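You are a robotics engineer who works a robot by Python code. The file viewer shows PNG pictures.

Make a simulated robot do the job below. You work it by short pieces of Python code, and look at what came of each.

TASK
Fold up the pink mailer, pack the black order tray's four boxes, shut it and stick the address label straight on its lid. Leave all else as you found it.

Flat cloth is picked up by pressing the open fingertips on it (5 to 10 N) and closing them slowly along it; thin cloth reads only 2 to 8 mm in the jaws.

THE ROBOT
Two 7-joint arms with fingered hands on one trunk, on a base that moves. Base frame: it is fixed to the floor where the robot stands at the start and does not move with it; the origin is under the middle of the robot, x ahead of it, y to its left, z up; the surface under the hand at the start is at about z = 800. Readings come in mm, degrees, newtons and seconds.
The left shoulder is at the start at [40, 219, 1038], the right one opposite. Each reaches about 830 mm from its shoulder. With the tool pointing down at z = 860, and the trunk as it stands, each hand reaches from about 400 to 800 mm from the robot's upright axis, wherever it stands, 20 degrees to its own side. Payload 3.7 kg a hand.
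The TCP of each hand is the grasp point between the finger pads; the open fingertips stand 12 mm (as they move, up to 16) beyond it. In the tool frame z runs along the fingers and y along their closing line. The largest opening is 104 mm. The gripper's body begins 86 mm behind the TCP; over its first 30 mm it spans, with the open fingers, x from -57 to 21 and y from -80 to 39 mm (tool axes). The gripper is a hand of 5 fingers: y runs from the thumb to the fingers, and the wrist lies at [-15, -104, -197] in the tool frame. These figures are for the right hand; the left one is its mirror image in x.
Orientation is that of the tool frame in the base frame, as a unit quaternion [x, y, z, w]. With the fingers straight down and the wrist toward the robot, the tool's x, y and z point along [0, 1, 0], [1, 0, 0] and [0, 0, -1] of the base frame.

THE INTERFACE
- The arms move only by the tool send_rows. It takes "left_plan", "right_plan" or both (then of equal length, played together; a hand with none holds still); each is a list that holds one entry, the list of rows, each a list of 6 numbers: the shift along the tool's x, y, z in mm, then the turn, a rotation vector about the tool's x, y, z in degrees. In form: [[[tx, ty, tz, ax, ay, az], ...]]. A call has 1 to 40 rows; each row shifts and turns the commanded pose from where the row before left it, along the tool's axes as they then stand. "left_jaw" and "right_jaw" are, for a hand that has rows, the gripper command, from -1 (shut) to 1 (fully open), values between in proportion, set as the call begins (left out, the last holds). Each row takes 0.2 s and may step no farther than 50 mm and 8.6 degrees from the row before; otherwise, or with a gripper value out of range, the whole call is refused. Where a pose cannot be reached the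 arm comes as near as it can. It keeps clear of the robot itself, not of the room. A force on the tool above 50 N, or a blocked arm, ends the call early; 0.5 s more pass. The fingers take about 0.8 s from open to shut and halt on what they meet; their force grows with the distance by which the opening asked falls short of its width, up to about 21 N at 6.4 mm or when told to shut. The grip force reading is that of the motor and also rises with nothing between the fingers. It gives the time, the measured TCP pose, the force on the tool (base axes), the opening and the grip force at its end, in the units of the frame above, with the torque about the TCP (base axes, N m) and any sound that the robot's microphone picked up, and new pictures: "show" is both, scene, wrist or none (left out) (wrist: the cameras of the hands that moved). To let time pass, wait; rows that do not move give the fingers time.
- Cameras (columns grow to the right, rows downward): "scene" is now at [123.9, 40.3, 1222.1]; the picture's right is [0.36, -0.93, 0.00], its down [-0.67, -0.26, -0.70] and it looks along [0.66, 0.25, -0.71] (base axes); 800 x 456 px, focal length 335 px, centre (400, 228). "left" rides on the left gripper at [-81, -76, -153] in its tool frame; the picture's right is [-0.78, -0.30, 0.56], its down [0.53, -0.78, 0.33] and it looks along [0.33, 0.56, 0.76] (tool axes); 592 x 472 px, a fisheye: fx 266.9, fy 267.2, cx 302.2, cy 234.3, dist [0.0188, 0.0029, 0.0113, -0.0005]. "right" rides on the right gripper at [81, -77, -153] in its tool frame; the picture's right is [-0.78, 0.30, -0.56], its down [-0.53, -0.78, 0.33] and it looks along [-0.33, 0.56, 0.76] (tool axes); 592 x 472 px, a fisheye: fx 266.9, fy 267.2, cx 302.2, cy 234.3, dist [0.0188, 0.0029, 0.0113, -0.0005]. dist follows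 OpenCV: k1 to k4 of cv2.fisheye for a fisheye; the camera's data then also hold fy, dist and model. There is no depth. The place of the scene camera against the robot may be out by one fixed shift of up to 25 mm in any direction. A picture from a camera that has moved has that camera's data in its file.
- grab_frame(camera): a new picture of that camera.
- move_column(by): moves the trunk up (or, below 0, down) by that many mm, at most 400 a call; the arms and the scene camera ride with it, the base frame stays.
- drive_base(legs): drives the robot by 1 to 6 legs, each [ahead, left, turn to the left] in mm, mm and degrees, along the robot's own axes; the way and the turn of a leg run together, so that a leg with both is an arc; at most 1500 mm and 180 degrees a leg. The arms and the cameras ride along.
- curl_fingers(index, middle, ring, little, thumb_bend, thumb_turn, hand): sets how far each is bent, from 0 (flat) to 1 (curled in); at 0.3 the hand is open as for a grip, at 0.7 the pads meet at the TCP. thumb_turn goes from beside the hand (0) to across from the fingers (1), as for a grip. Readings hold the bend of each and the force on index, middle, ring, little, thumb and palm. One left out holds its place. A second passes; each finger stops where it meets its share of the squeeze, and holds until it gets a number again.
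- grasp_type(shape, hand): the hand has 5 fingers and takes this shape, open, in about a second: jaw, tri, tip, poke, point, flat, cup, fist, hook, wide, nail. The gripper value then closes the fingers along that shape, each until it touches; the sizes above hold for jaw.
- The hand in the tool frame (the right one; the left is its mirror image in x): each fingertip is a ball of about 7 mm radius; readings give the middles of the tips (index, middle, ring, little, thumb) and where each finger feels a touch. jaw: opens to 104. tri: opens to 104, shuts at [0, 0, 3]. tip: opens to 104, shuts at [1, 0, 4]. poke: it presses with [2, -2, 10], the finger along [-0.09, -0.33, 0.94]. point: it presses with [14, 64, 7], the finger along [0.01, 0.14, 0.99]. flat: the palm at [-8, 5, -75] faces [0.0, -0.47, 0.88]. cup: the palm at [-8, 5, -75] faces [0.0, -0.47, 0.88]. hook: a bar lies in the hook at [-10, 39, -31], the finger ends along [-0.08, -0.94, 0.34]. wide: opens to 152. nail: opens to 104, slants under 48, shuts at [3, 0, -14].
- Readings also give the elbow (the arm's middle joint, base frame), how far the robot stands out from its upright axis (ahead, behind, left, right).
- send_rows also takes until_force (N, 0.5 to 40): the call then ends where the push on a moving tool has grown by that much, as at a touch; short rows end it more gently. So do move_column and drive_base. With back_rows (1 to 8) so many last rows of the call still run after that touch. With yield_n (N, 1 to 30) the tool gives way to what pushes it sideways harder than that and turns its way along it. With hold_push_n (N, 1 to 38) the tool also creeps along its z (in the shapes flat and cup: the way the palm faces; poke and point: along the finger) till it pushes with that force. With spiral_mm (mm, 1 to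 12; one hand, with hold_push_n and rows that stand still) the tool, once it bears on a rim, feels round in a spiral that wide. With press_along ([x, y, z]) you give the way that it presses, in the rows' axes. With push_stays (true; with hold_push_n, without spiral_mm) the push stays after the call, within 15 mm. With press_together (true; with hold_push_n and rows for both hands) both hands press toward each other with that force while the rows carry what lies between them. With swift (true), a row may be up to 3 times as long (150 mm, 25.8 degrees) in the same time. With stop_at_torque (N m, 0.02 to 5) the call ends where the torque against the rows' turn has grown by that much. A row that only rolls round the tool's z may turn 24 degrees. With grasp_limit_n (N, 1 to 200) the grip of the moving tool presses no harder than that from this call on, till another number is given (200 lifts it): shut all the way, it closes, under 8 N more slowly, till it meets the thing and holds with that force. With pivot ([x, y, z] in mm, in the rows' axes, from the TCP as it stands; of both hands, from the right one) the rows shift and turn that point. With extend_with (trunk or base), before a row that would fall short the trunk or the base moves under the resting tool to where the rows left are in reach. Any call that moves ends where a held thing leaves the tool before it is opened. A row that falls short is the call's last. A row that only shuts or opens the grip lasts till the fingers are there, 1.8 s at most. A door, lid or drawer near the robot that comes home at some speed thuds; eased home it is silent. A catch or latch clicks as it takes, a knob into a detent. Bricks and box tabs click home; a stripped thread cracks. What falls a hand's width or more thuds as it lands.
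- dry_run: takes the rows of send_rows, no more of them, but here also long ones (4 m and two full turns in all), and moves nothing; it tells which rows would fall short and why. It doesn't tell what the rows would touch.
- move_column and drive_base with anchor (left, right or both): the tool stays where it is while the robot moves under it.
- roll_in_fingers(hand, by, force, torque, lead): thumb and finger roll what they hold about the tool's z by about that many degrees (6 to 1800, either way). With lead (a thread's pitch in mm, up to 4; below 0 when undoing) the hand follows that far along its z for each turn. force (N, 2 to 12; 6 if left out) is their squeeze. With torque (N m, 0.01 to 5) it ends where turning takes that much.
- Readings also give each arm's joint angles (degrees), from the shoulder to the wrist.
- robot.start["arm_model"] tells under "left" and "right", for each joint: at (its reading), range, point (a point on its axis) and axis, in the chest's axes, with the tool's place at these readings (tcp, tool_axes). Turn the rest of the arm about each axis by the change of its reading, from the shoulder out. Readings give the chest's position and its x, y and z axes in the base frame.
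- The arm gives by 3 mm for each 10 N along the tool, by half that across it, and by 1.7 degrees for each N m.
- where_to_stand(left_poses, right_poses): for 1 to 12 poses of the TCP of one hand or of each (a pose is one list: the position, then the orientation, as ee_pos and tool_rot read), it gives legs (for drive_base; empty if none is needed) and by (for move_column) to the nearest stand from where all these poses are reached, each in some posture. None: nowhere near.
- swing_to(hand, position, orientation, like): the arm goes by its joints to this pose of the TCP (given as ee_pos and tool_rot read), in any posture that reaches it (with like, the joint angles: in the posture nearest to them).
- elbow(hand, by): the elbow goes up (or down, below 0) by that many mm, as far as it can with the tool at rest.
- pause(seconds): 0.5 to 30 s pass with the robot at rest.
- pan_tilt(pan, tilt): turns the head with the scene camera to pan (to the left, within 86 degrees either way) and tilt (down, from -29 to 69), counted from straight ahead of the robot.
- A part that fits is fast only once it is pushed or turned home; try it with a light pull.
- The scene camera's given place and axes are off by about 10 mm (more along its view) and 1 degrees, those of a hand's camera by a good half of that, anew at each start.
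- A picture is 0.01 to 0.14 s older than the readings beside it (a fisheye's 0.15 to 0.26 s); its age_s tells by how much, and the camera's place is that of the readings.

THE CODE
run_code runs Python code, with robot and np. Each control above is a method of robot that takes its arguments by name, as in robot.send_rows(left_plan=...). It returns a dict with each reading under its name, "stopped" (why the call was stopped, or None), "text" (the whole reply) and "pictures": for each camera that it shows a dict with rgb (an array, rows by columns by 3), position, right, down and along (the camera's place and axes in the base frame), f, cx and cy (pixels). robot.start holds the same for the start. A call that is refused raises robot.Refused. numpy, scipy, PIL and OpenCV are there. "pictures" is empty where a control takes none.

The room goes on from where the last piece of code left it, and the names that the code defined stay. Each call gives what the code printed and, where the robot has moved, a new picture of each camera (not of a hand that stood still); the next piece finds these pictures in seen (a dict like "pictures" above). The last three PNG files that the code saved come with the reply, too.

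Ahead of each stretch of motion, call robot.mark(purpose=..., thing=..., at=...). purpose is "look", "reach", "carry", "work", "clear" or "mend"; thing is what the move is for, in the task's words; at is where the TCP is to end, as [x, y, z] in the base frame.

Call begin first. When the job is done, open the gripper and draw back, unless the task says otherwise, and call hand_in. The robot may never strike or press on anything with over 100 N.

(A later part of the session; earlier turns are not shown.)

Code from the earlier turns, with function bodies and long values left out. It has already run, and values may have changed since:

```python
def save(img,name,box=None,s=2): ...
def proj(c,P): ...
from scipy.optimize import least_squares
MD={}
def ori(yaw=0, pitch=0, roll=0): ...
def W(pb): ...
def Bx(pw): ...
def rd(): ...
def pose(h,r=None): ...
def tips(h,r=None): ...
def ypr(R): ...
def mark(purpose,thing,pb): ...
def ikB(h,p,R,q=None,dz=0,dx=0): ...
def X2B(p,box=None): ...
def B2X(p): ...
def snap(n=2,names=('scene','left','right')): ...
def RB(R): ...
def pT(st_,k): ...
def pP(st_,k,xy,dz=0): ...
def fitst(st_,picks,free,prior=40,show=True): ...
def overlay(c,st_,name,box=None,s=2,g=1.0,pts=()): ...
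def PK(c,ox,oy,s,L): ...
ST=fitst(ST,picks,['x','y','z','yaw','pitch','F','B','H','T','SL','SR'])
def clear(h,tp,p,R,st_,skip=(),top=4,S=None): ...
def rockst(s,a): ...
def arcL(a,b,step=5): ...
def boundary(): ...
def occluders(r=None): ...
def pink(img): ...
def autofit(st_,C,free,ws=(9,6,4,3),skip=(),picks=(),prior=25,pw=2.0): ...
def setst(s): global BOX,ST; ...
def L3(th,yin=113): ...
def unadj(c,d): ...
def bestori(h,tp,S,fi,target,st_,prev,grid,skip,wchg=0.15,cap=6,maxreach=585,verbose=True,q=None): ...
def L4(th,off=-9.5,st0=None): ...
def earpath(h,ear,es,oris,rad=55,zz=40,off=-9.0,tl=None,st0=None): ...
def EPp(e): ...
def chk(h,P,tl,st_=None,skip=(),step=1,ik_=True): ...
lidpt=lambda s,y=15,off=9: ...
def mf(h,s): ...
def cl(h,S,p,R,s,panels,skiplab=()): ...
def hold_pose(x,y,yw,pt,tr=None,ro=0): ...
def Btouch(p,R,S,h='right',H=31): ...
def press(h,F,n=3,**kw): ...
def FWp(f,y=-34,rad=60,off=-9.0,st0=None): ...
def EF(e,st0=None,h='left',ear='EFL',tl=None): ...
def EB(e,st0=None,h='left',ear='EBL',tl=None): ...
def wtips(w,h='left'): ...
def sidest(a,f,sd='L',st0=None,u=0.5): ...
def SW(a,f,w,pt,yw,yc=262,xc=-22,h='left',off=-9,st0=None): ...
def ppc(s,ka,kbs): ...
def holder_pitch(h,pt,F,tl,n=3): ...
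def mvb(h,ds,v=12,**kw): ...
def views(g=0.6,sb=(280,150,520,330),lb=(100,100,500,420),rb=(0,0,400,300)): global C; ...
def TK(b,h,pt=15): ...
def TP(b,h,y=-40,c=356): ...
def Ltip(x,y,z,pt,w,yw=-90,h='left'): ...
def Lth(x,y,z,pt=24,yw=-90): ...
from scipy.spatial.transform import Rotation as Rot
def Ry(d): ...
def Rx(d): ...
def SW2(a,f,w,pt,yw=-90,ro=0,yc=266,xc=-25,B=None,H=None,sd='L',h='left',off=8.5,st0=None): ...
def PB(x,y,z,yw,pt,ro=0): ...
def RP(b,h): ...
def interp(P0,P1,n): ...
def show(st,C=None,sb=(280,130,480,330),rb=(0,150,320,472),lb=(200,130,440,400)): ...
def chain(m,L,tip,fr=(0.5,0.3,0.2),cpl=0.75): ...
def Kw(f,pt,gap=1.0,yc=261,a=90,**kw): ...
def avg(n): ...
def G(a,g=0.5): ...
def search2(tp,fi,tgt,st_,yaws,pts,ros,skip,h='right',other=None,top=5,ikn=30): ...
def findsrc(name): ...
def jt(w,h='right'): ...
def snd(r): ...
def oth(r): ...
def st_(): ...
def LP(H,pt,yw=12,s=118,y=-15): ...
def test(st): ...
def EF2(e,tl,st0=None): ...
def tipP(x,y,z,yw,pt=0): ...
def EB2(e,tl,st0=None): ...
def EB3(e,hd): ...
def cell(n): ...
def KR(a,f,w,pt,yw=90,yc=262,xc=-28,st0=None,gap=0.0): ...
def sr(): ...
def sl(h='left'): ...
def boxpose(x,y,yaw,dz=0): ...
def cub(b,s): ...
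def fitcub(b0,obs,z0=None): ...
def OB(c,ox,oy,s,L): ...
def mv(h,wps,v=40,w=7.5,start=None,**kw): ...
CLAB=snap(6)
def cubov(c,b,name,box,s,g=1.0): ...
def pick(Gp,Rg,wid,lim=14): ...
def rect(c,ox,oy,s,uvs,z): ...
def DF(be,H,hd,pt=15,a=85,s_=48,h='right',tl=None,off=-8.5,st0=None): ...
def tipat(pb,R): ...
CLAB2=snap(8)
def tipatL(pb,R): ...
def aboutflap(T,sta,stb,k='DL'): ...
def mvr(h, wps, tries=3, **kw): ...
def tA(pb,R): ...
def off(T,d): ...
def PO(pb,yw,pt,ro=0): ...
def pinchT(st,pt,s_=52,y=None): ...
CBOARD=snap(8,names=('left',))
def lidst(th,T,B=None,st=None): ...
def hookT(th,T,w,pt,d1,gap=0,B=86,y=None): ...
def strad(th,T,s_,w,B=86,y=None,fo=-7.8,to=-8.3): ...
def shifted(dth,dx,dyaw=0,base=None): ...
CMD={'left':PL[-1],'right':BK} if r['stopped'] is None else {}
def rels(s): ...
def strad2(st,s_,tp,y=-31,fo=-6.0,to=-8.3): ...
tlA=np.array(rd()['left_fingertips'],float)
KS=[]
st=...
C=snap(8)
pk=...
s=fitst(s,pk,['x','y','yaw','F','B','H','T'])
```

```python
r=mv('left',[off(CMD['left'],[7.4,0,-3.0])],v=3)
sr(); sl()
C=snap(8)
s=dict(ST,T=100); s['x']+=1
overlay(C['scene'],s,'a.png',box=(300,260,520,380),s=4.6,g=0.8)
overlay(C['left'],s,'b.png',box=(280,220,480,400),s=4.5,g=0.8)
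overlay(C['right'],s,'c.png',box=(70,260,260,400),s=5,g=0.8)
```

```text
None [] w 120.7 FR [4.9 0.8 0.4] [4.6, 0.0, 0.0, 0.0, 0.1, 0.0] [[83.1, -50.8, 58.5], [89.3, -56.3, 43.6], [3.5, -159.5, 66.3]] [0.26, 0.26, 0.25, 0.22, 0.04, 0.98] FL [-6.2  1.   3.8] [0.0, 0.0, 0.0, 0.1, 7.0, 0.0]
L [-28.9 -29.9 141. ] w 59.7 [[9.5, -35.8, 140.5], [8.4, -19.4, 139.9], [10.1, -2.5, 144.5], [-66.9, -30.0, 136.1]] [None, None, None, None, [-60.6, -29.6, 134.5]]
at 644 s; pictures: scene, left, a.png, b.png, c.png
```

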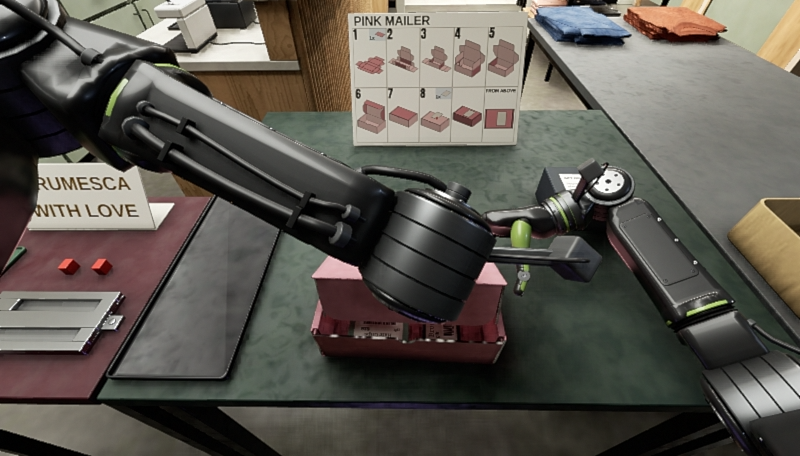

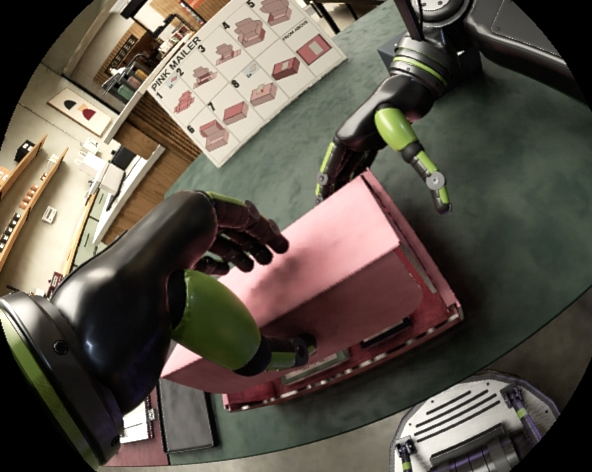

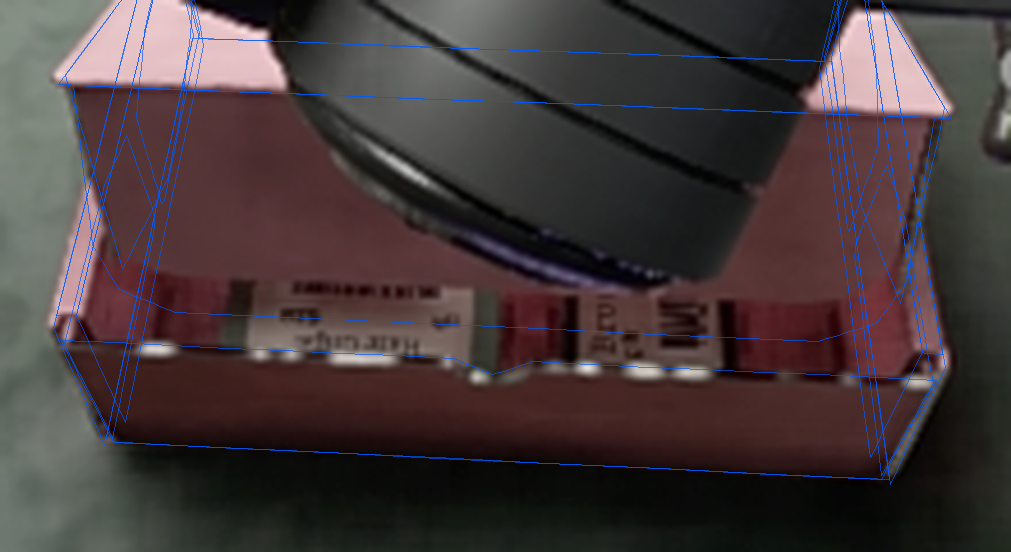

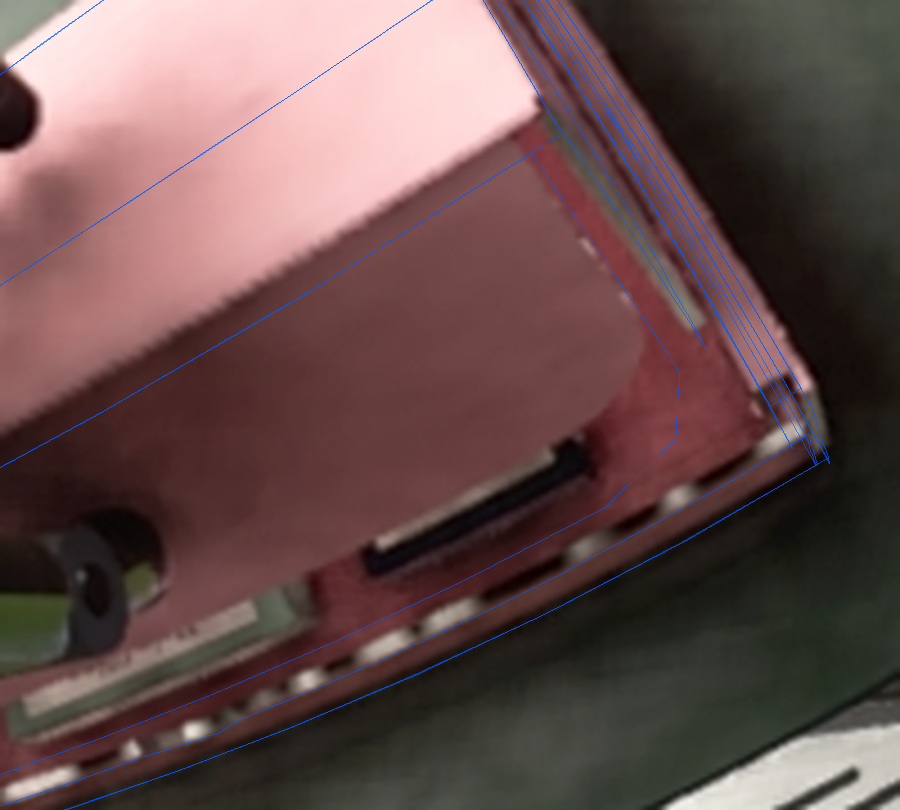

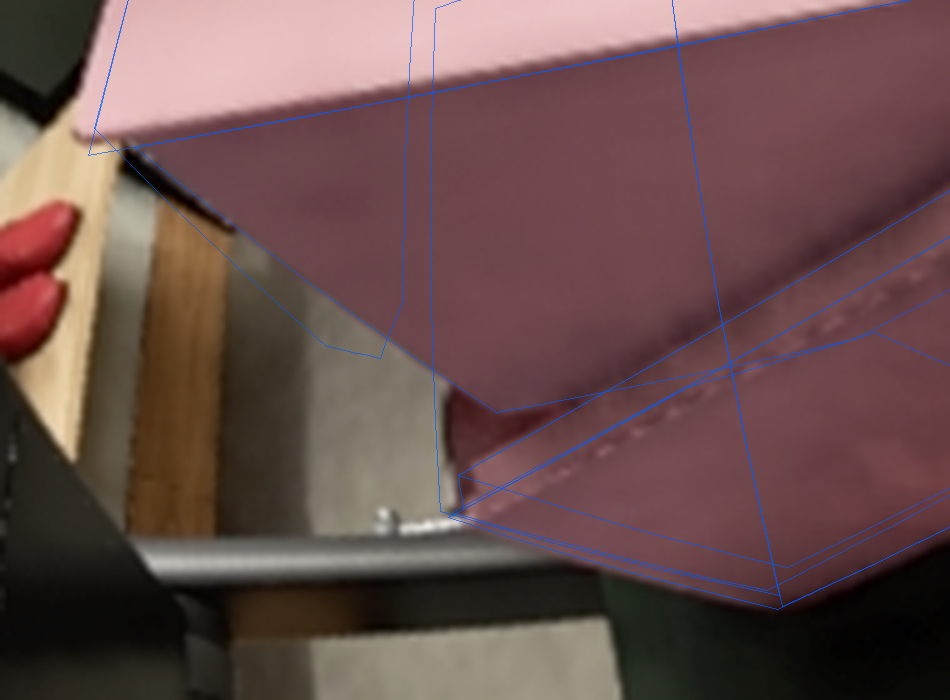

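```python
pk=PK(C['scene'],300,260,4.6,[('base',(-80,123.5),(103,443)),('base',(-80,-123.5),(892,484)),('H',(313.3,113),(54,78)),('H',(313.3,-113),(953,114)),('F',(-158.8,-121),(938,381)),('F',(-148.5,0),(484,378)),('F',(-158.8,121),(64,345))])
pk+=PK(C['right'],70,260,5,[('F',(-158.8,-121),(455,517)),('base',(-80,-123.5),(782,606)),('H',(313.3,-113),(75,138))])
pk+=PK(C['left'],280,220,4.5,[('F',(-158.8,-121),(800,428)),('H',(313.3,-113),(541,108)),('T',(387.3,-88),(575,430))])
s=fitst(dict(ST,T=110),pk,['x','y','yaw','F','B','H','T']); setst(s); rels(s)
tlA=np.array(rd()['left_fingertips'],float)
Rk,t=pT(s,'T'); thl=(tips('left')[4]-t)@Rk; th0=180-s['B']-s['H']
dC=CMD['left'][0]-pose('left')[0]; print(dC)
K0,d1,pt=strad2(s,thl[0]-313.3,tlA,y=thl[1],fo=-12,to=thl[2]); print(B2X(K0[0]),pt,B2X(pose('left')[0]))
KS=[]
for th,T,fo in [(28,108,-12),(24,105,-11.5),(20,102,-11),(16.5,100,-11)]:
    st=lidst(th,T,s['B']); K,d1,pt=strad2(st,thl[0]-313.3,tlA,y=thl[1],fo=fo,to=thl[2]); K=(K[0]+dC*0.8,K[1]); KS.append(K)
    print(th,T,B2X(K[0]).round(0),round(d1),round(pt),'edge',B2X(pP(st,'T',(387.3,0),-1.6)).round(0)[[0,2]],'thumb',B2X(K[0]+K[1]@tlA[4]).round(0),clear('left',tlA,*K,st,[('T',['t3'])],2),ikB('left',*K)[1][:62])
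```

```text
{'x': -64.6, 'y': 53.3, 'yaw': -1.7, 'F': 87.4, 'B': 90.6, 'H': 57.4, 'T': 110.9} res [1.2 1.  0.5 2.  0.9 2.3 0.7 2.5 0.4 0.5 1.7 1.2 1.1]
tips on lid [[250.1, -36.3, -13.2], [250.5, -19.8, -12.2]]
thumb on tuck [ 29.3 -29.8 -10.3] edge [-67.   0.  91.] wall top [-84.  50.  81.] theta 32.0
[ 3.9 -0.  -0. ]
[-29.1 -29.4 140.2] 3.791150410859905 [-29.2 -30.  141. ]
28 108 [-31. -29. 133.] 63 8 edge [-71.  81.] thumb [-69. -30. 127.] [(3.7, 'H', 'm3'), (13.3, 'T', 't2')] e   0 a  0 mar  18 q[ 107.    7. -105.  126.   57.  -91.  121.
24 105 [-36. -29. 126.] 61 11 edge [-75.  71.] thumb [-73. -30. 117.] [(3.0, 'H', 'm3'), (14.1, 'T', 't2')] e   0 a  0 mar  16 q[ 106.    5. -106.  128.   53.  -95.  125.
20 102 [-40. -29. 118.] 60 15 edge [-77.  61.] thumb [-77. -30. 106.] [(2.4, 'H', 'm3'), (14.8, 'T', 't2')] e   0 a  0 mar  15 q[ 104.    3. -108.  129.   48.  -99.  128.
16.5 100 [-43. -29. 110.] 59 18 edge [-78.  52.] thumb [-79. -30.  97.] [(2.2, 'H', 'm3'), (9.0, 'F', 't3')] e   0 a  0 mar  12 q[ 102.    1. -110.  130.   44. -103.  131.
at 644 s; pictures: none, as the robot has not moved
```

```python
mark('work','shut the lid with its tuck inside',KS[-1][0])
r=mv('left',KS,v=6,w=3)
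sr(); sl()
C=snap(4)
s=lidst(16.5,100,ST['B'])
overlay(C['scene'],s,'a.png',box=(300,220,520,380),s=4.4,g=0.8)
overlay(C['left'],s,'b.png',box=(150,150,500,440),s=2.8,g=0.8)
overlay(C['right'],s,'c.png',box=(40,90,380,400),s=2.8,g=0.8)
```

```text
None [] w 119.6 FR [ 5.1 -0.4 -0.8] [5.0, 0.0, 0.1, 0.0, 0.0, 0.1] [[84.4, -53.9, 58.5], [90.0, -57.7, 43.9], [3.4, -160.3, 66.2]] [0.26, 0.26, 0.25, 0.22, 0.04, 0.98] FL [-4.2  0.1  1. ] [0.1, 0.1, 0.1, 0.0, 4.3, 0.1]
L [-44.3 -28.5 108.7] w 60.6 [[-6.8, -34.3, 116.6], [-7.7, -17.9, 115.8], [-7.2, -1.0, 120.6], [-79.9, -27.7, 95.3]] [None, None, None, None, [-74.6, -28.4, 93.7]]
at 646 s; pictures: scene, left, a.png, b.png, c.png
```

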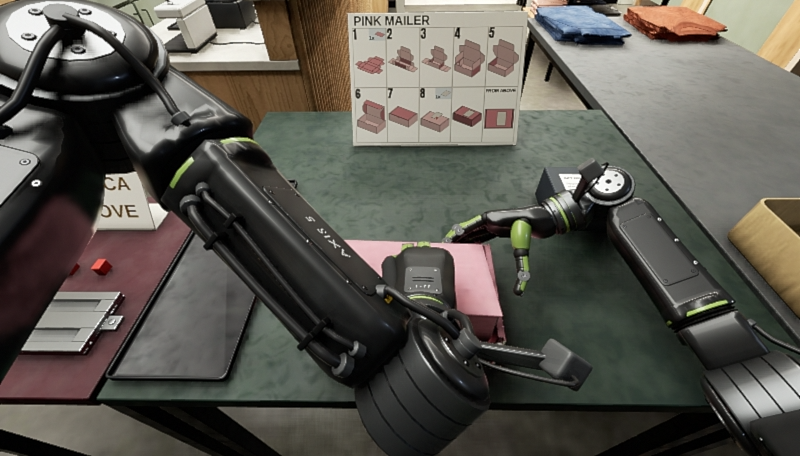

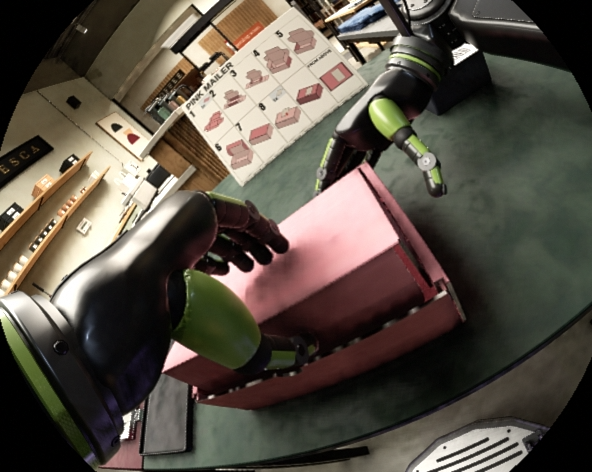

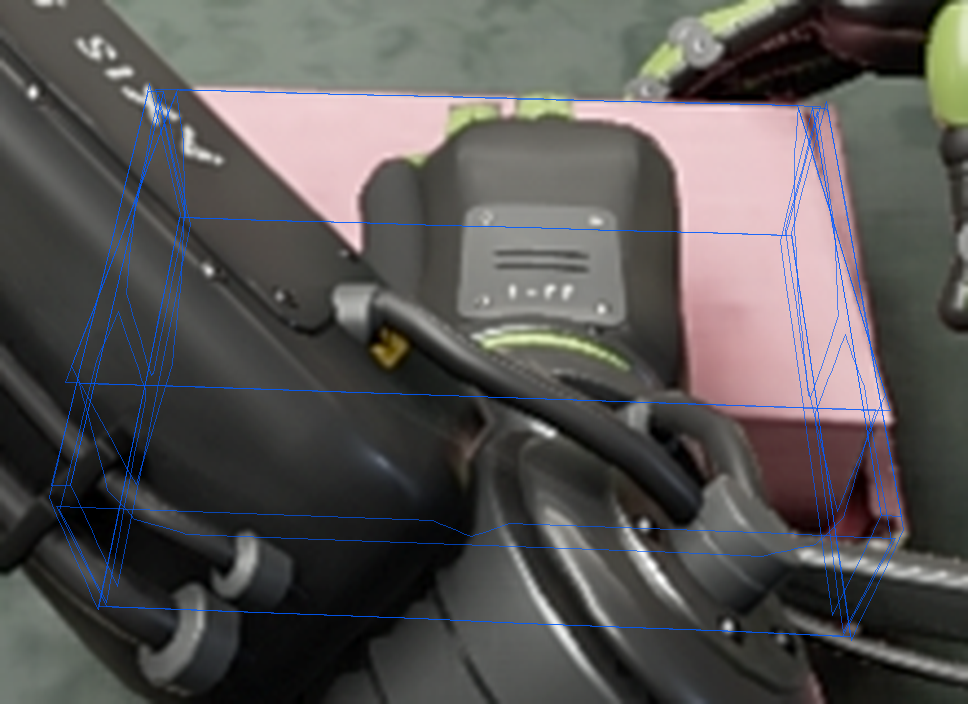

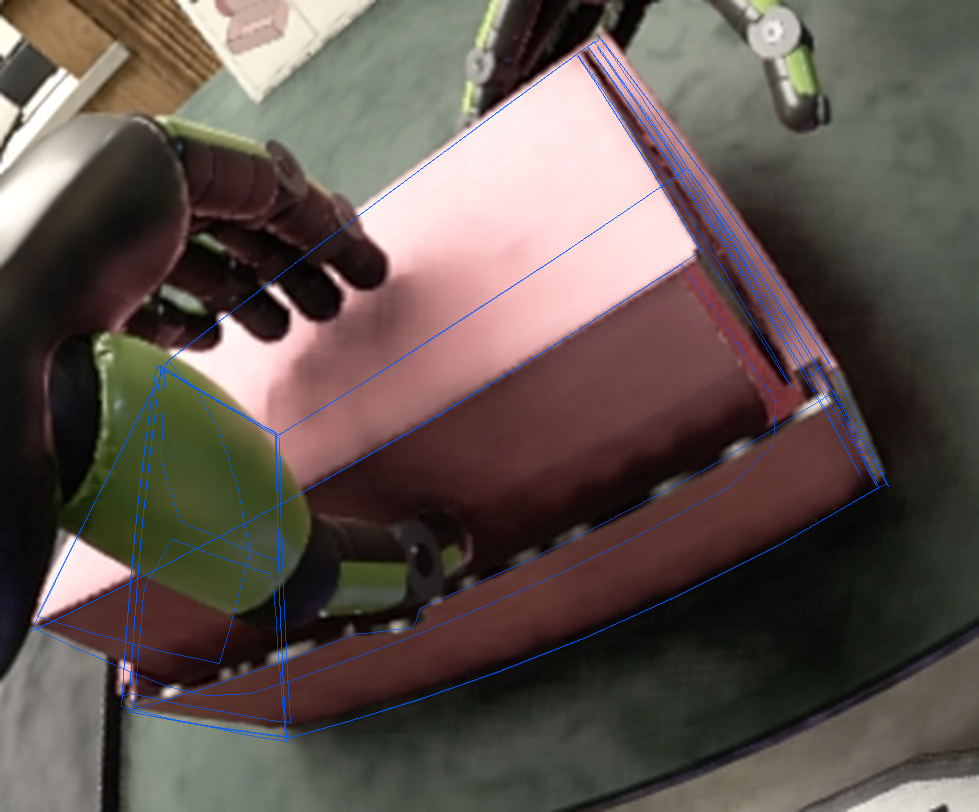

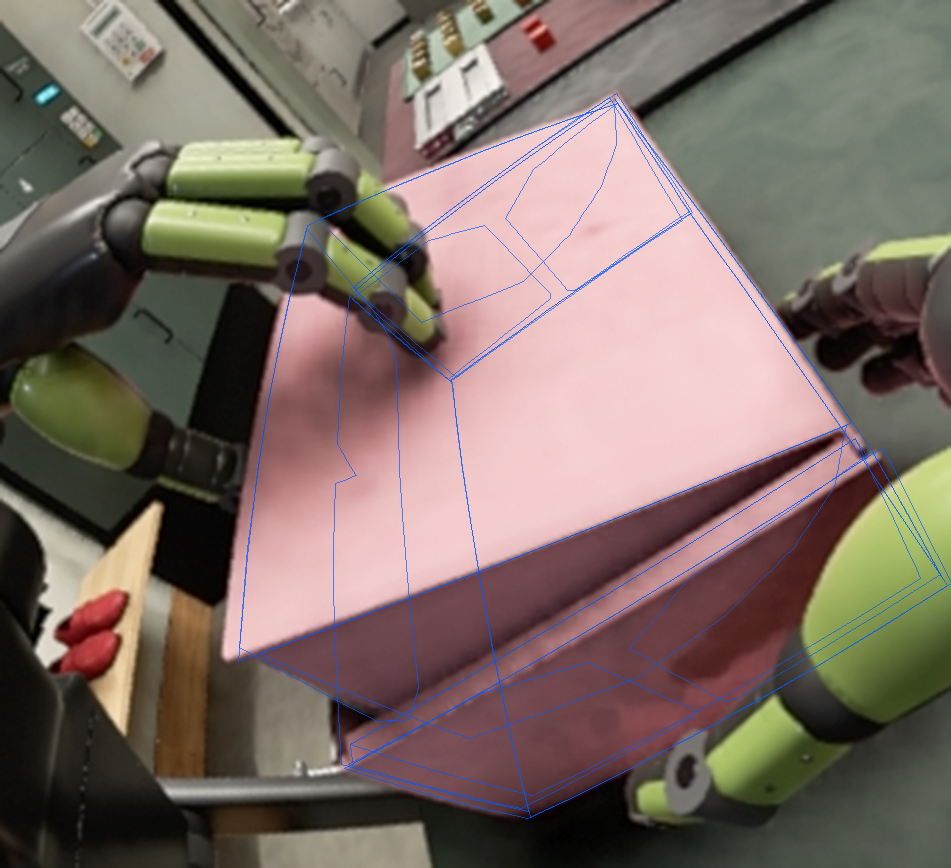

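```python
tlA=wtips(62,'left')
def fT(x,z,pt,y=-34): R=RB(ori(0,pt,0)); return (X2B([x,y,z])-R@tlA[0],R)
KS=[fT(-20,119,12),fT(-40,121,4),fT(-43,104,-1)]
mark('work','press the lid home',fT(-45,86,-3)[0])
r=mv('left',KS,v=8,w=4)
sr(); sl()
if r['stopped'] is None:
    r=mv('left',[fT(-45,84,-3)],v=3,until_force=9)
    sr(); sl()
C=snap(3)
s=lidst(0,88,ST['B'])
overlay(C['scene'],s,'a.png',box=(300,220,520,380),s=4.4,g=0.8)
overlay(C['left'],s,'b.png',box=(150,150,500,440),s=2.8,g=0.8)
overlay(C['right'],s,'c.png',box=(40,90,380,400),s=2.8,g=0.8)
```

```text
None [] w 120.3 FR [-0.8 -0.1  0.2] [0.1, 0.0, 0.1, 0.0, 0.0, 0.1] [[81.3, -53.4, 57.0], [86.9, -57.1, 42.3], [1.2, -160.5, 64.9]] [0.27, 0.26, 0.25, 0.21, 0.04, 0.98] FL [ 1.1 -0.1  1.3] [0.1, 2.2, 0.0, 0.0, 0.0, 0.0]
L [-82.2 -28.2 109.3] w 61.3 [[-44.1, -33.9, 104.9], [-45.8, -16.8, 104.5], [-43.3, -0.6, 108.8], [-121.7, -27.6, 106.9]] [None, [-46.5, -18.0, 97.1], None, None, None]
None [] w 120.3 FR [-0.2 -0.3  0.2] [0.0, 0.0, 0.0, 0.0, 0.0, 0.0] [[81.0, -53.4, 56.9], [86.6, -57.2, 42.2], [0.9, -160.6, 64.8]] [0.27, 0.26, 0.25, 0.21, 0.04, 0.98] FL [0.4 0.3 5.6] [0.4, 5.4, 0.0, 0.1, 0.0, 0.0]
L [-82.2 -27.1  90.6] w 62.1 [[-44.2, -32.9, 85.1], [-43.9, -16.4, 84.2], [-43.2, 0.4, 89.1], [-121.7, -26.3, 89.3]] [[-41.4, -37.3, 77.2], [-45.2, -18.9, 76.5], None, None, None]
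at 650 s; pictures: scene, left, a.png, b.png, c.png
```

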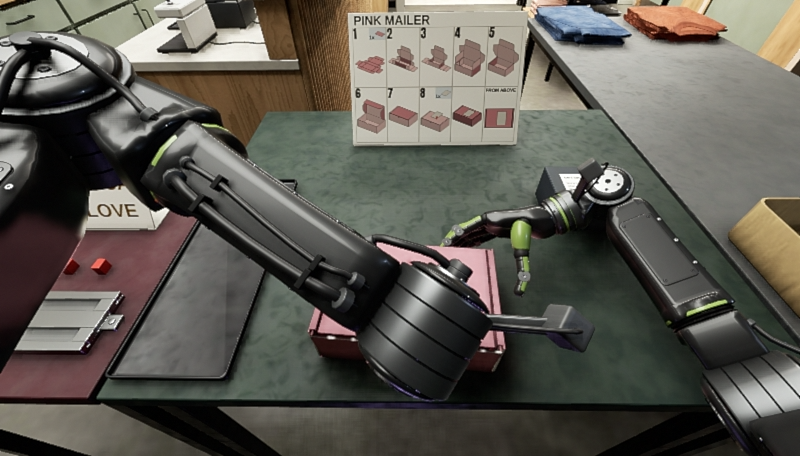

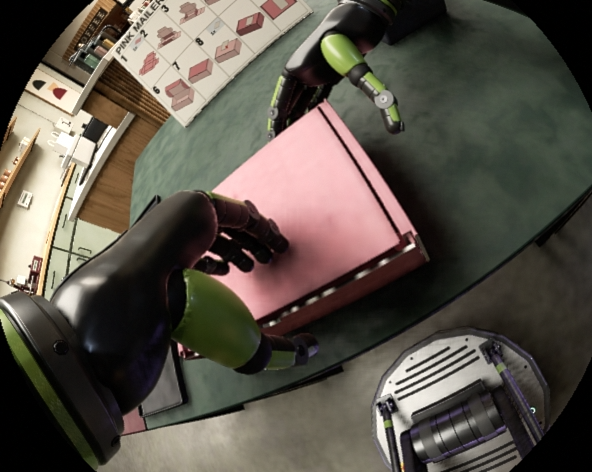

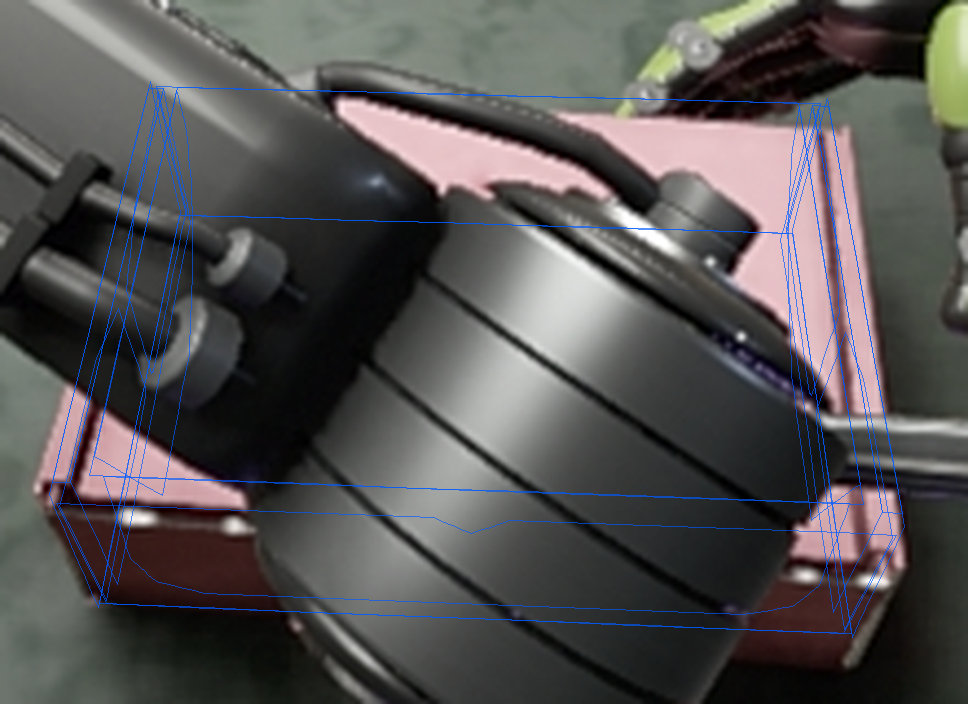

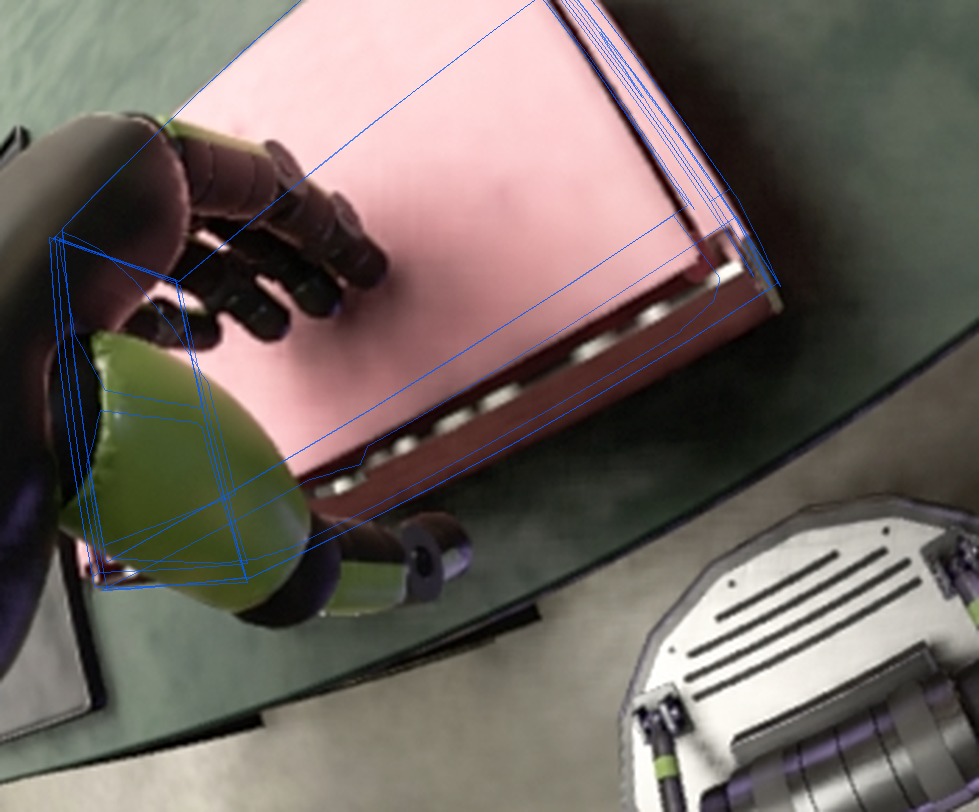

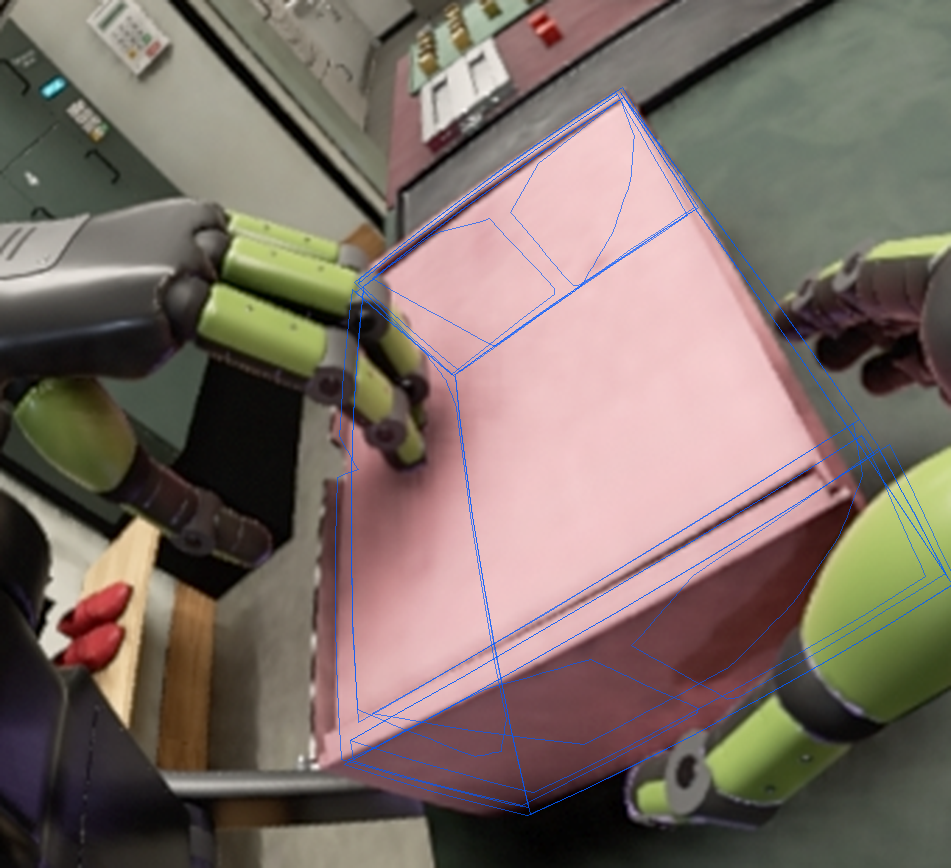

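```python
C=snap(12,names=('scene',))
save(G(C['scene']['rgb'],1.0),'a.png',(415,85,525,145),9)
save(CBOARD['left']['rgb'],'b.png',(265,50,390,150),8)
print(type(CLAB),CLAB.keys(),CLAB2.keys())
save(CLAB2['right']['rgb'],'c.png',None,1.7)
print(findsrc('rect')[-1][1]); print(findsrc('triB')[-1][1]); print(findsrc('onz')[-1][1]); print(findsrc('PK')[-1][1])
```

```text
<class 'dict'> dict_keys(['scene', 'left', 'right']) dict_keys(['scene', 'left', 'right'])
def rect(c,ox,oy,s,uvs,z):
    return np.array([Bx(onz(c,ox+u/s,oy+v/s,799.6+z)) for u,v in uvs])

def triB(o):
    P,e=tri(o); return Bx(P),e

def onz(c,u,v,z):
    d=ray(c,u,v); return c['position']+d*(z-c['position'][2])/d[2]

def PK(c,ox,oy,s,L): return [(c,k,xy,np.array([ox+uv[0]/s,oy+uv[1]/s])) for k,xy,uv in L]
at 650 s; pictures: a.png, b.png, c.png
```

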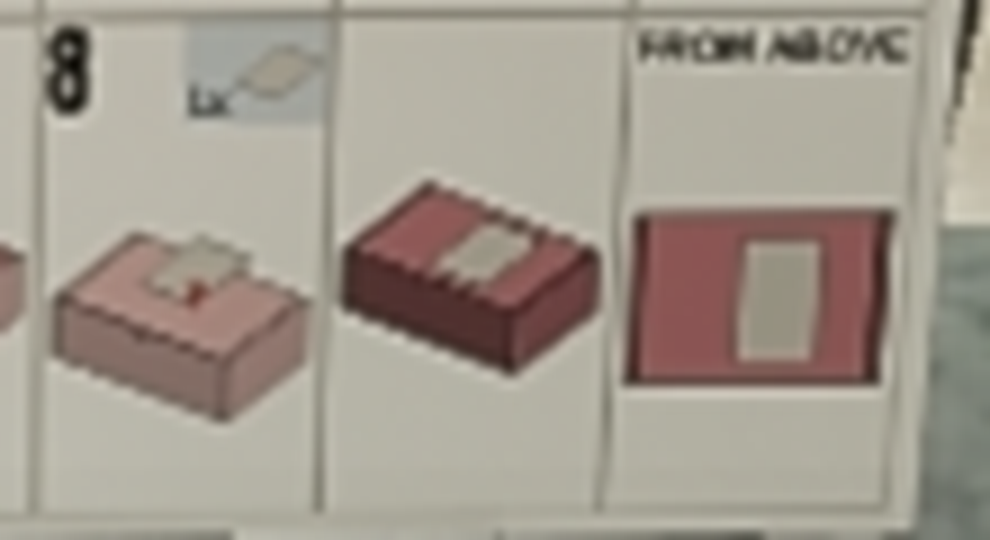

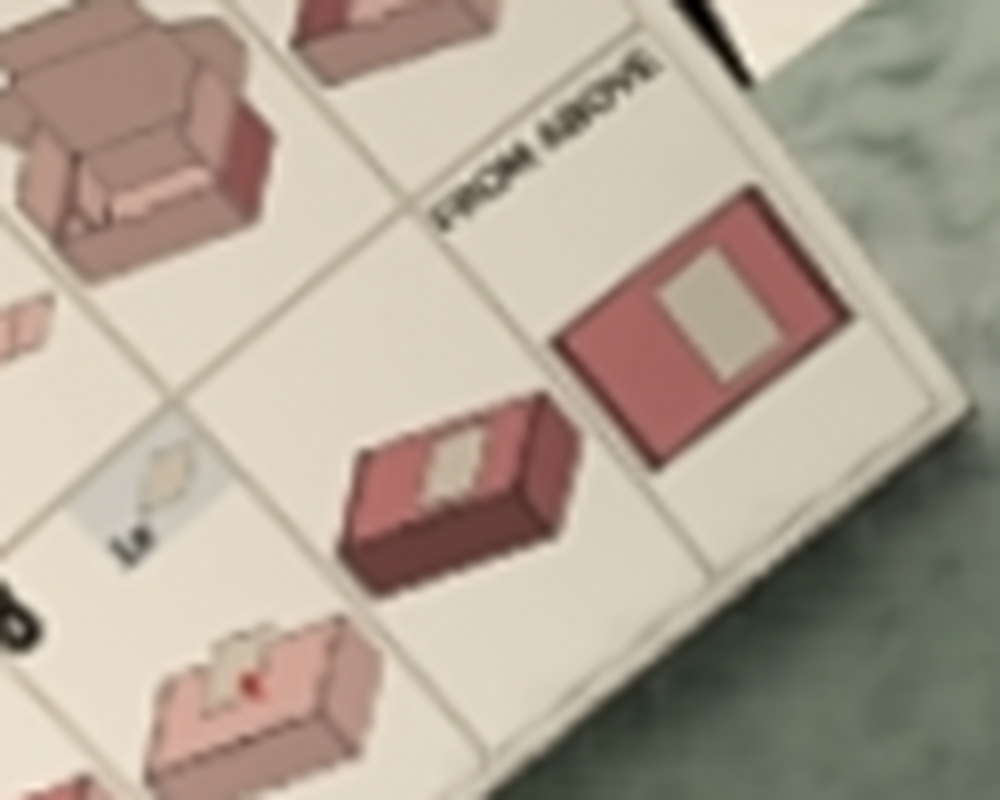

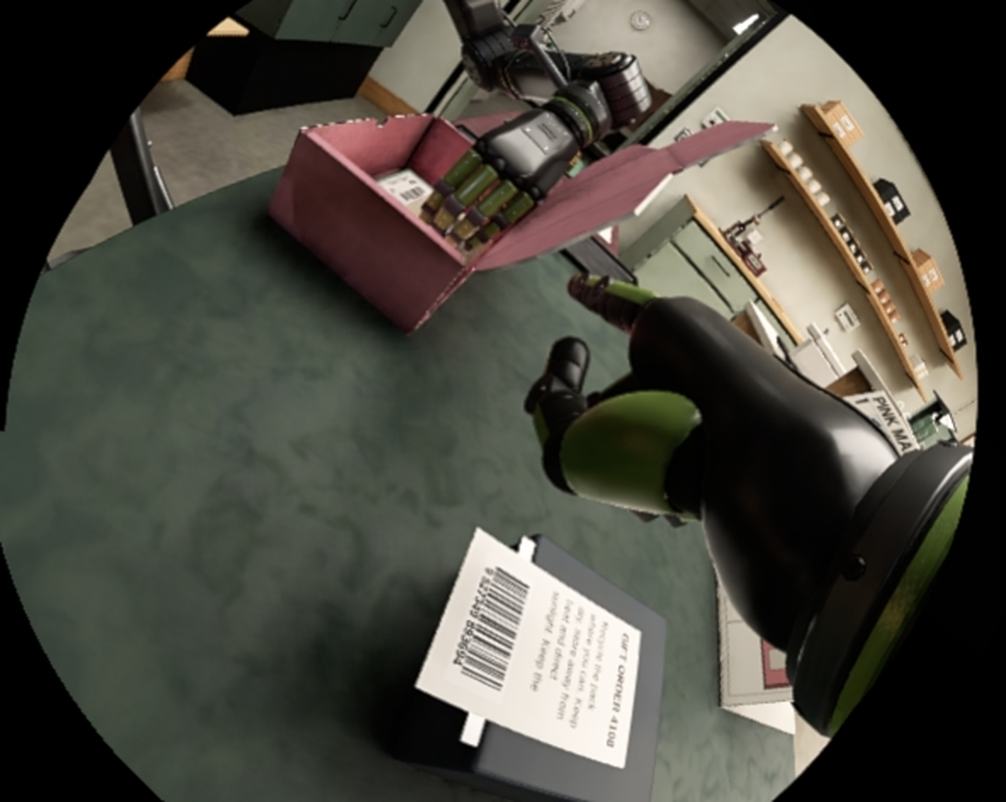

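```python
save(CLAB2['right']['rgb'],'a.png',(230,300,400,470),6)
save(CLAB['scene']['rgb'],'b.png',(530,160,630,240),10)
save(CLAB['right']['rgb'],'c.png',None,1.7)
print([Bx(CC[k]['position']).round(0) for CC in (CLAB,CLAB2) for k in ('scene','right','left')])
```

```text
[array([-342.,   57.,  481.]), array([-187., -217.,  311.]), array([-159.,  134.,  271.]), array([-343.,   57.,  484.]), array([   8., -355.,  231.]), array([-114.,  142.,  194.])]
at 650 s; pictures: a.png, b.png, c.png
```

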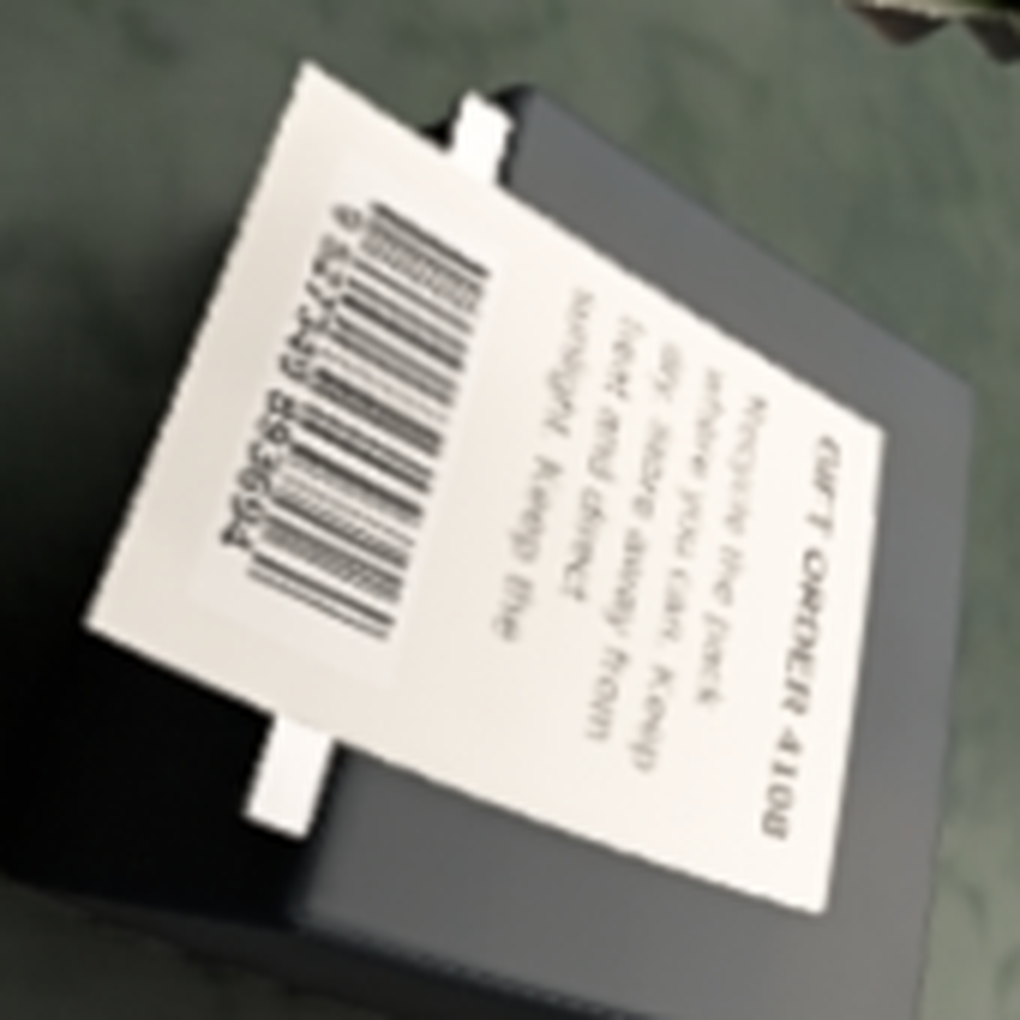

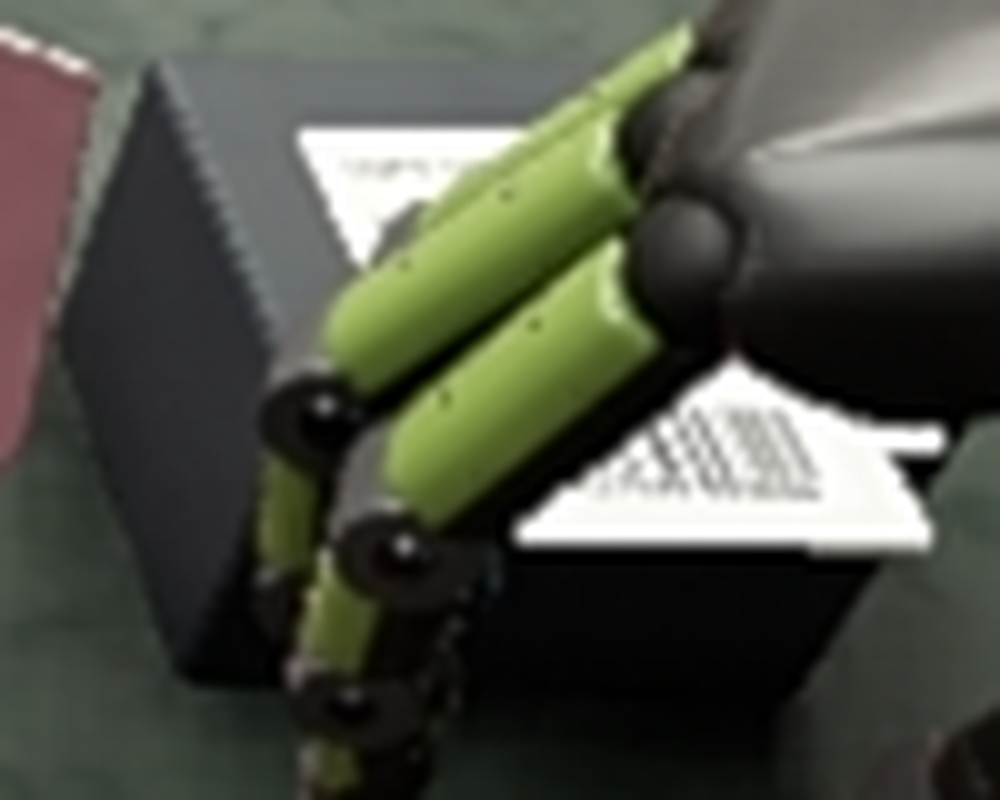

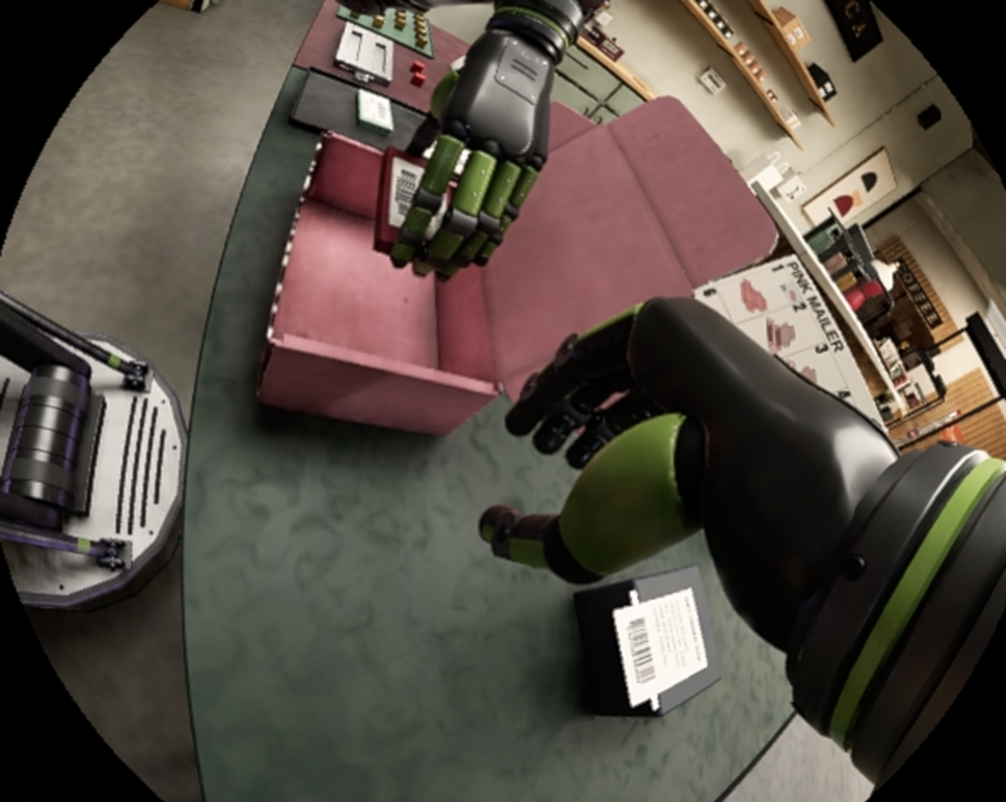

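```python
a=lambda u,v:np.array([230+u/6,300+v/6]); b=lambda u,v:np.array([530+u/10,160+v/10]); c_=lambda u,v:np.array([u/1.7,v/1.7])
# corners: 0 near-left, 1 near-right, 2 far-right, 3 far-left
obs=[(CLAB2['right'],0,a(305,60)),(CLAB2['right'],1,a(83,625)),(CLAB2['right'],2,a(826,914)),(CLAB2['right'],3,a(888,430)),
     (CLAB['scene'],1,b(938,549)),(CLAB['scene'],3,b(296,128)),(CLAB['scene'],0,b(515,545)),
     (CLAB['right'],0,c_(613,611)),(CLAB['right'],1,c_(631,706)),(CLAB['right'],2,c_(708,666)),(CLAB['right'],3,c_(690,588))]
def labpts(x,L=None,Wd=None):
    L=L or x[6]; Wd=Wd or x[7]; R=Rot.from_euler('ZYX',x[3:6],degrees=True).as_matrix()
    return np.array([[-L/2,Wd/2,0],[-L/2,-Wd/2,0],[L/2,-Wd/2,0],[L/2,Wd/2,0]])@R.T+x[:3]
so=least_squares(lambda x:np.r_[np.concatenate([proj(c,W(labpts(x)[i]))-uv for c,i,uv in obs]),x[4:6]*0.3],[142,-280,72,-2,0,0,115,78],loss='soft_l1')
LAB=so.x; print(LAB.round(1),np.hypot(*so.fun[:-2].reshape(-1,2).T).round(1)); print(labpts(LAB).round(1))
print('bar',rect(CLAB2['right'],230,300,6,[(470,90),(243,815),(305,840),(515,125)],LAB[2]-1).round(0).tolist())
def PU(yaw,tilt,roll=0):
    return Rot.from_euler('ZYX',[yaw,tilt,roll],degrees=True).as_matrix()@np.array([[0,0,1],[-1,0,0],[0,-1,0.]])
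print(np.linalg.det(PU(0,0)))
q=None
for p,R in [((60,-280,72),PU(-2,0)),((98,-280,72),PU(-2,0)),((60,-250,130),PU(-2,0)),((-60,-80,160),PU(-3,10)),((-112,35,118),PU(-4,20))]:
    q,tx=ikB('right',np.array(p,float),R,q); print(p,tx)
print(rd()['right_joint angles'],MD['right']['rng'].T.round(0))
```

```text
[ 138.  -280.4   76.9   -1.5    0.1    0.8  116.8   76.3] [0.5 0.8 0.7 0.3 0.7 0.2 2.2 1.5 2.1 1.3 0.8]
[[  80.6 -240.8   77.6]
 [  78.6 -317.    76.5]
 [ 195.4 -320.1   76.2]
 [ 197.4 -243.8   77.3]]
bar [[106.0, -229.0, 76.0], [102.0, -329.0, 76.0], [111.0, -330.0, 76.0], [115.0, -230.0, 76.0]]
1.0
(60, -280, 72) e  10 a  8 mar   0 q[ 104.   66. -147.  118.  164.   44.  122.] elb[-290. -443.  338.] wr[-152. -275.  141.]
(98, -280, 72) e  10 a  9 mar   0 q[ 104.   61. -147.  110.  164.   39.  128.] elb[-263. -427.  346.] wr[-113. -281.  140.]
(60, -250, 130) e  18 a 14 mar   0 q[ 109.   67. -147.  124.  164.   48.  120.] elb[-296. -444.  350.] wr[-160. -254.  172.]
(-60, -80, 160) e  35 a 32 mar   0 q[ 109.   49. -147.  144.  164.   61.  131.] elb[-217. -388.  378.] wr[-233. -150.  206.]
(-112, 35, 118) e  62 a 50 mar   0 q[ 127.   11. -147.  144.  164.   48.  172.] elb[-170. -208.  499.] wr[-233.  -63.  252.]
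[39.7, 30.2, -28.7, 73.2, 104.2, -90.8, -4.2] [[ -66.  -23. -147.    2. -164. -115. -172.]
 [ 170.  147.  147.  144.  164.  115.  172.]]
at 650 s; pictures: none, as the robot has not moved
```

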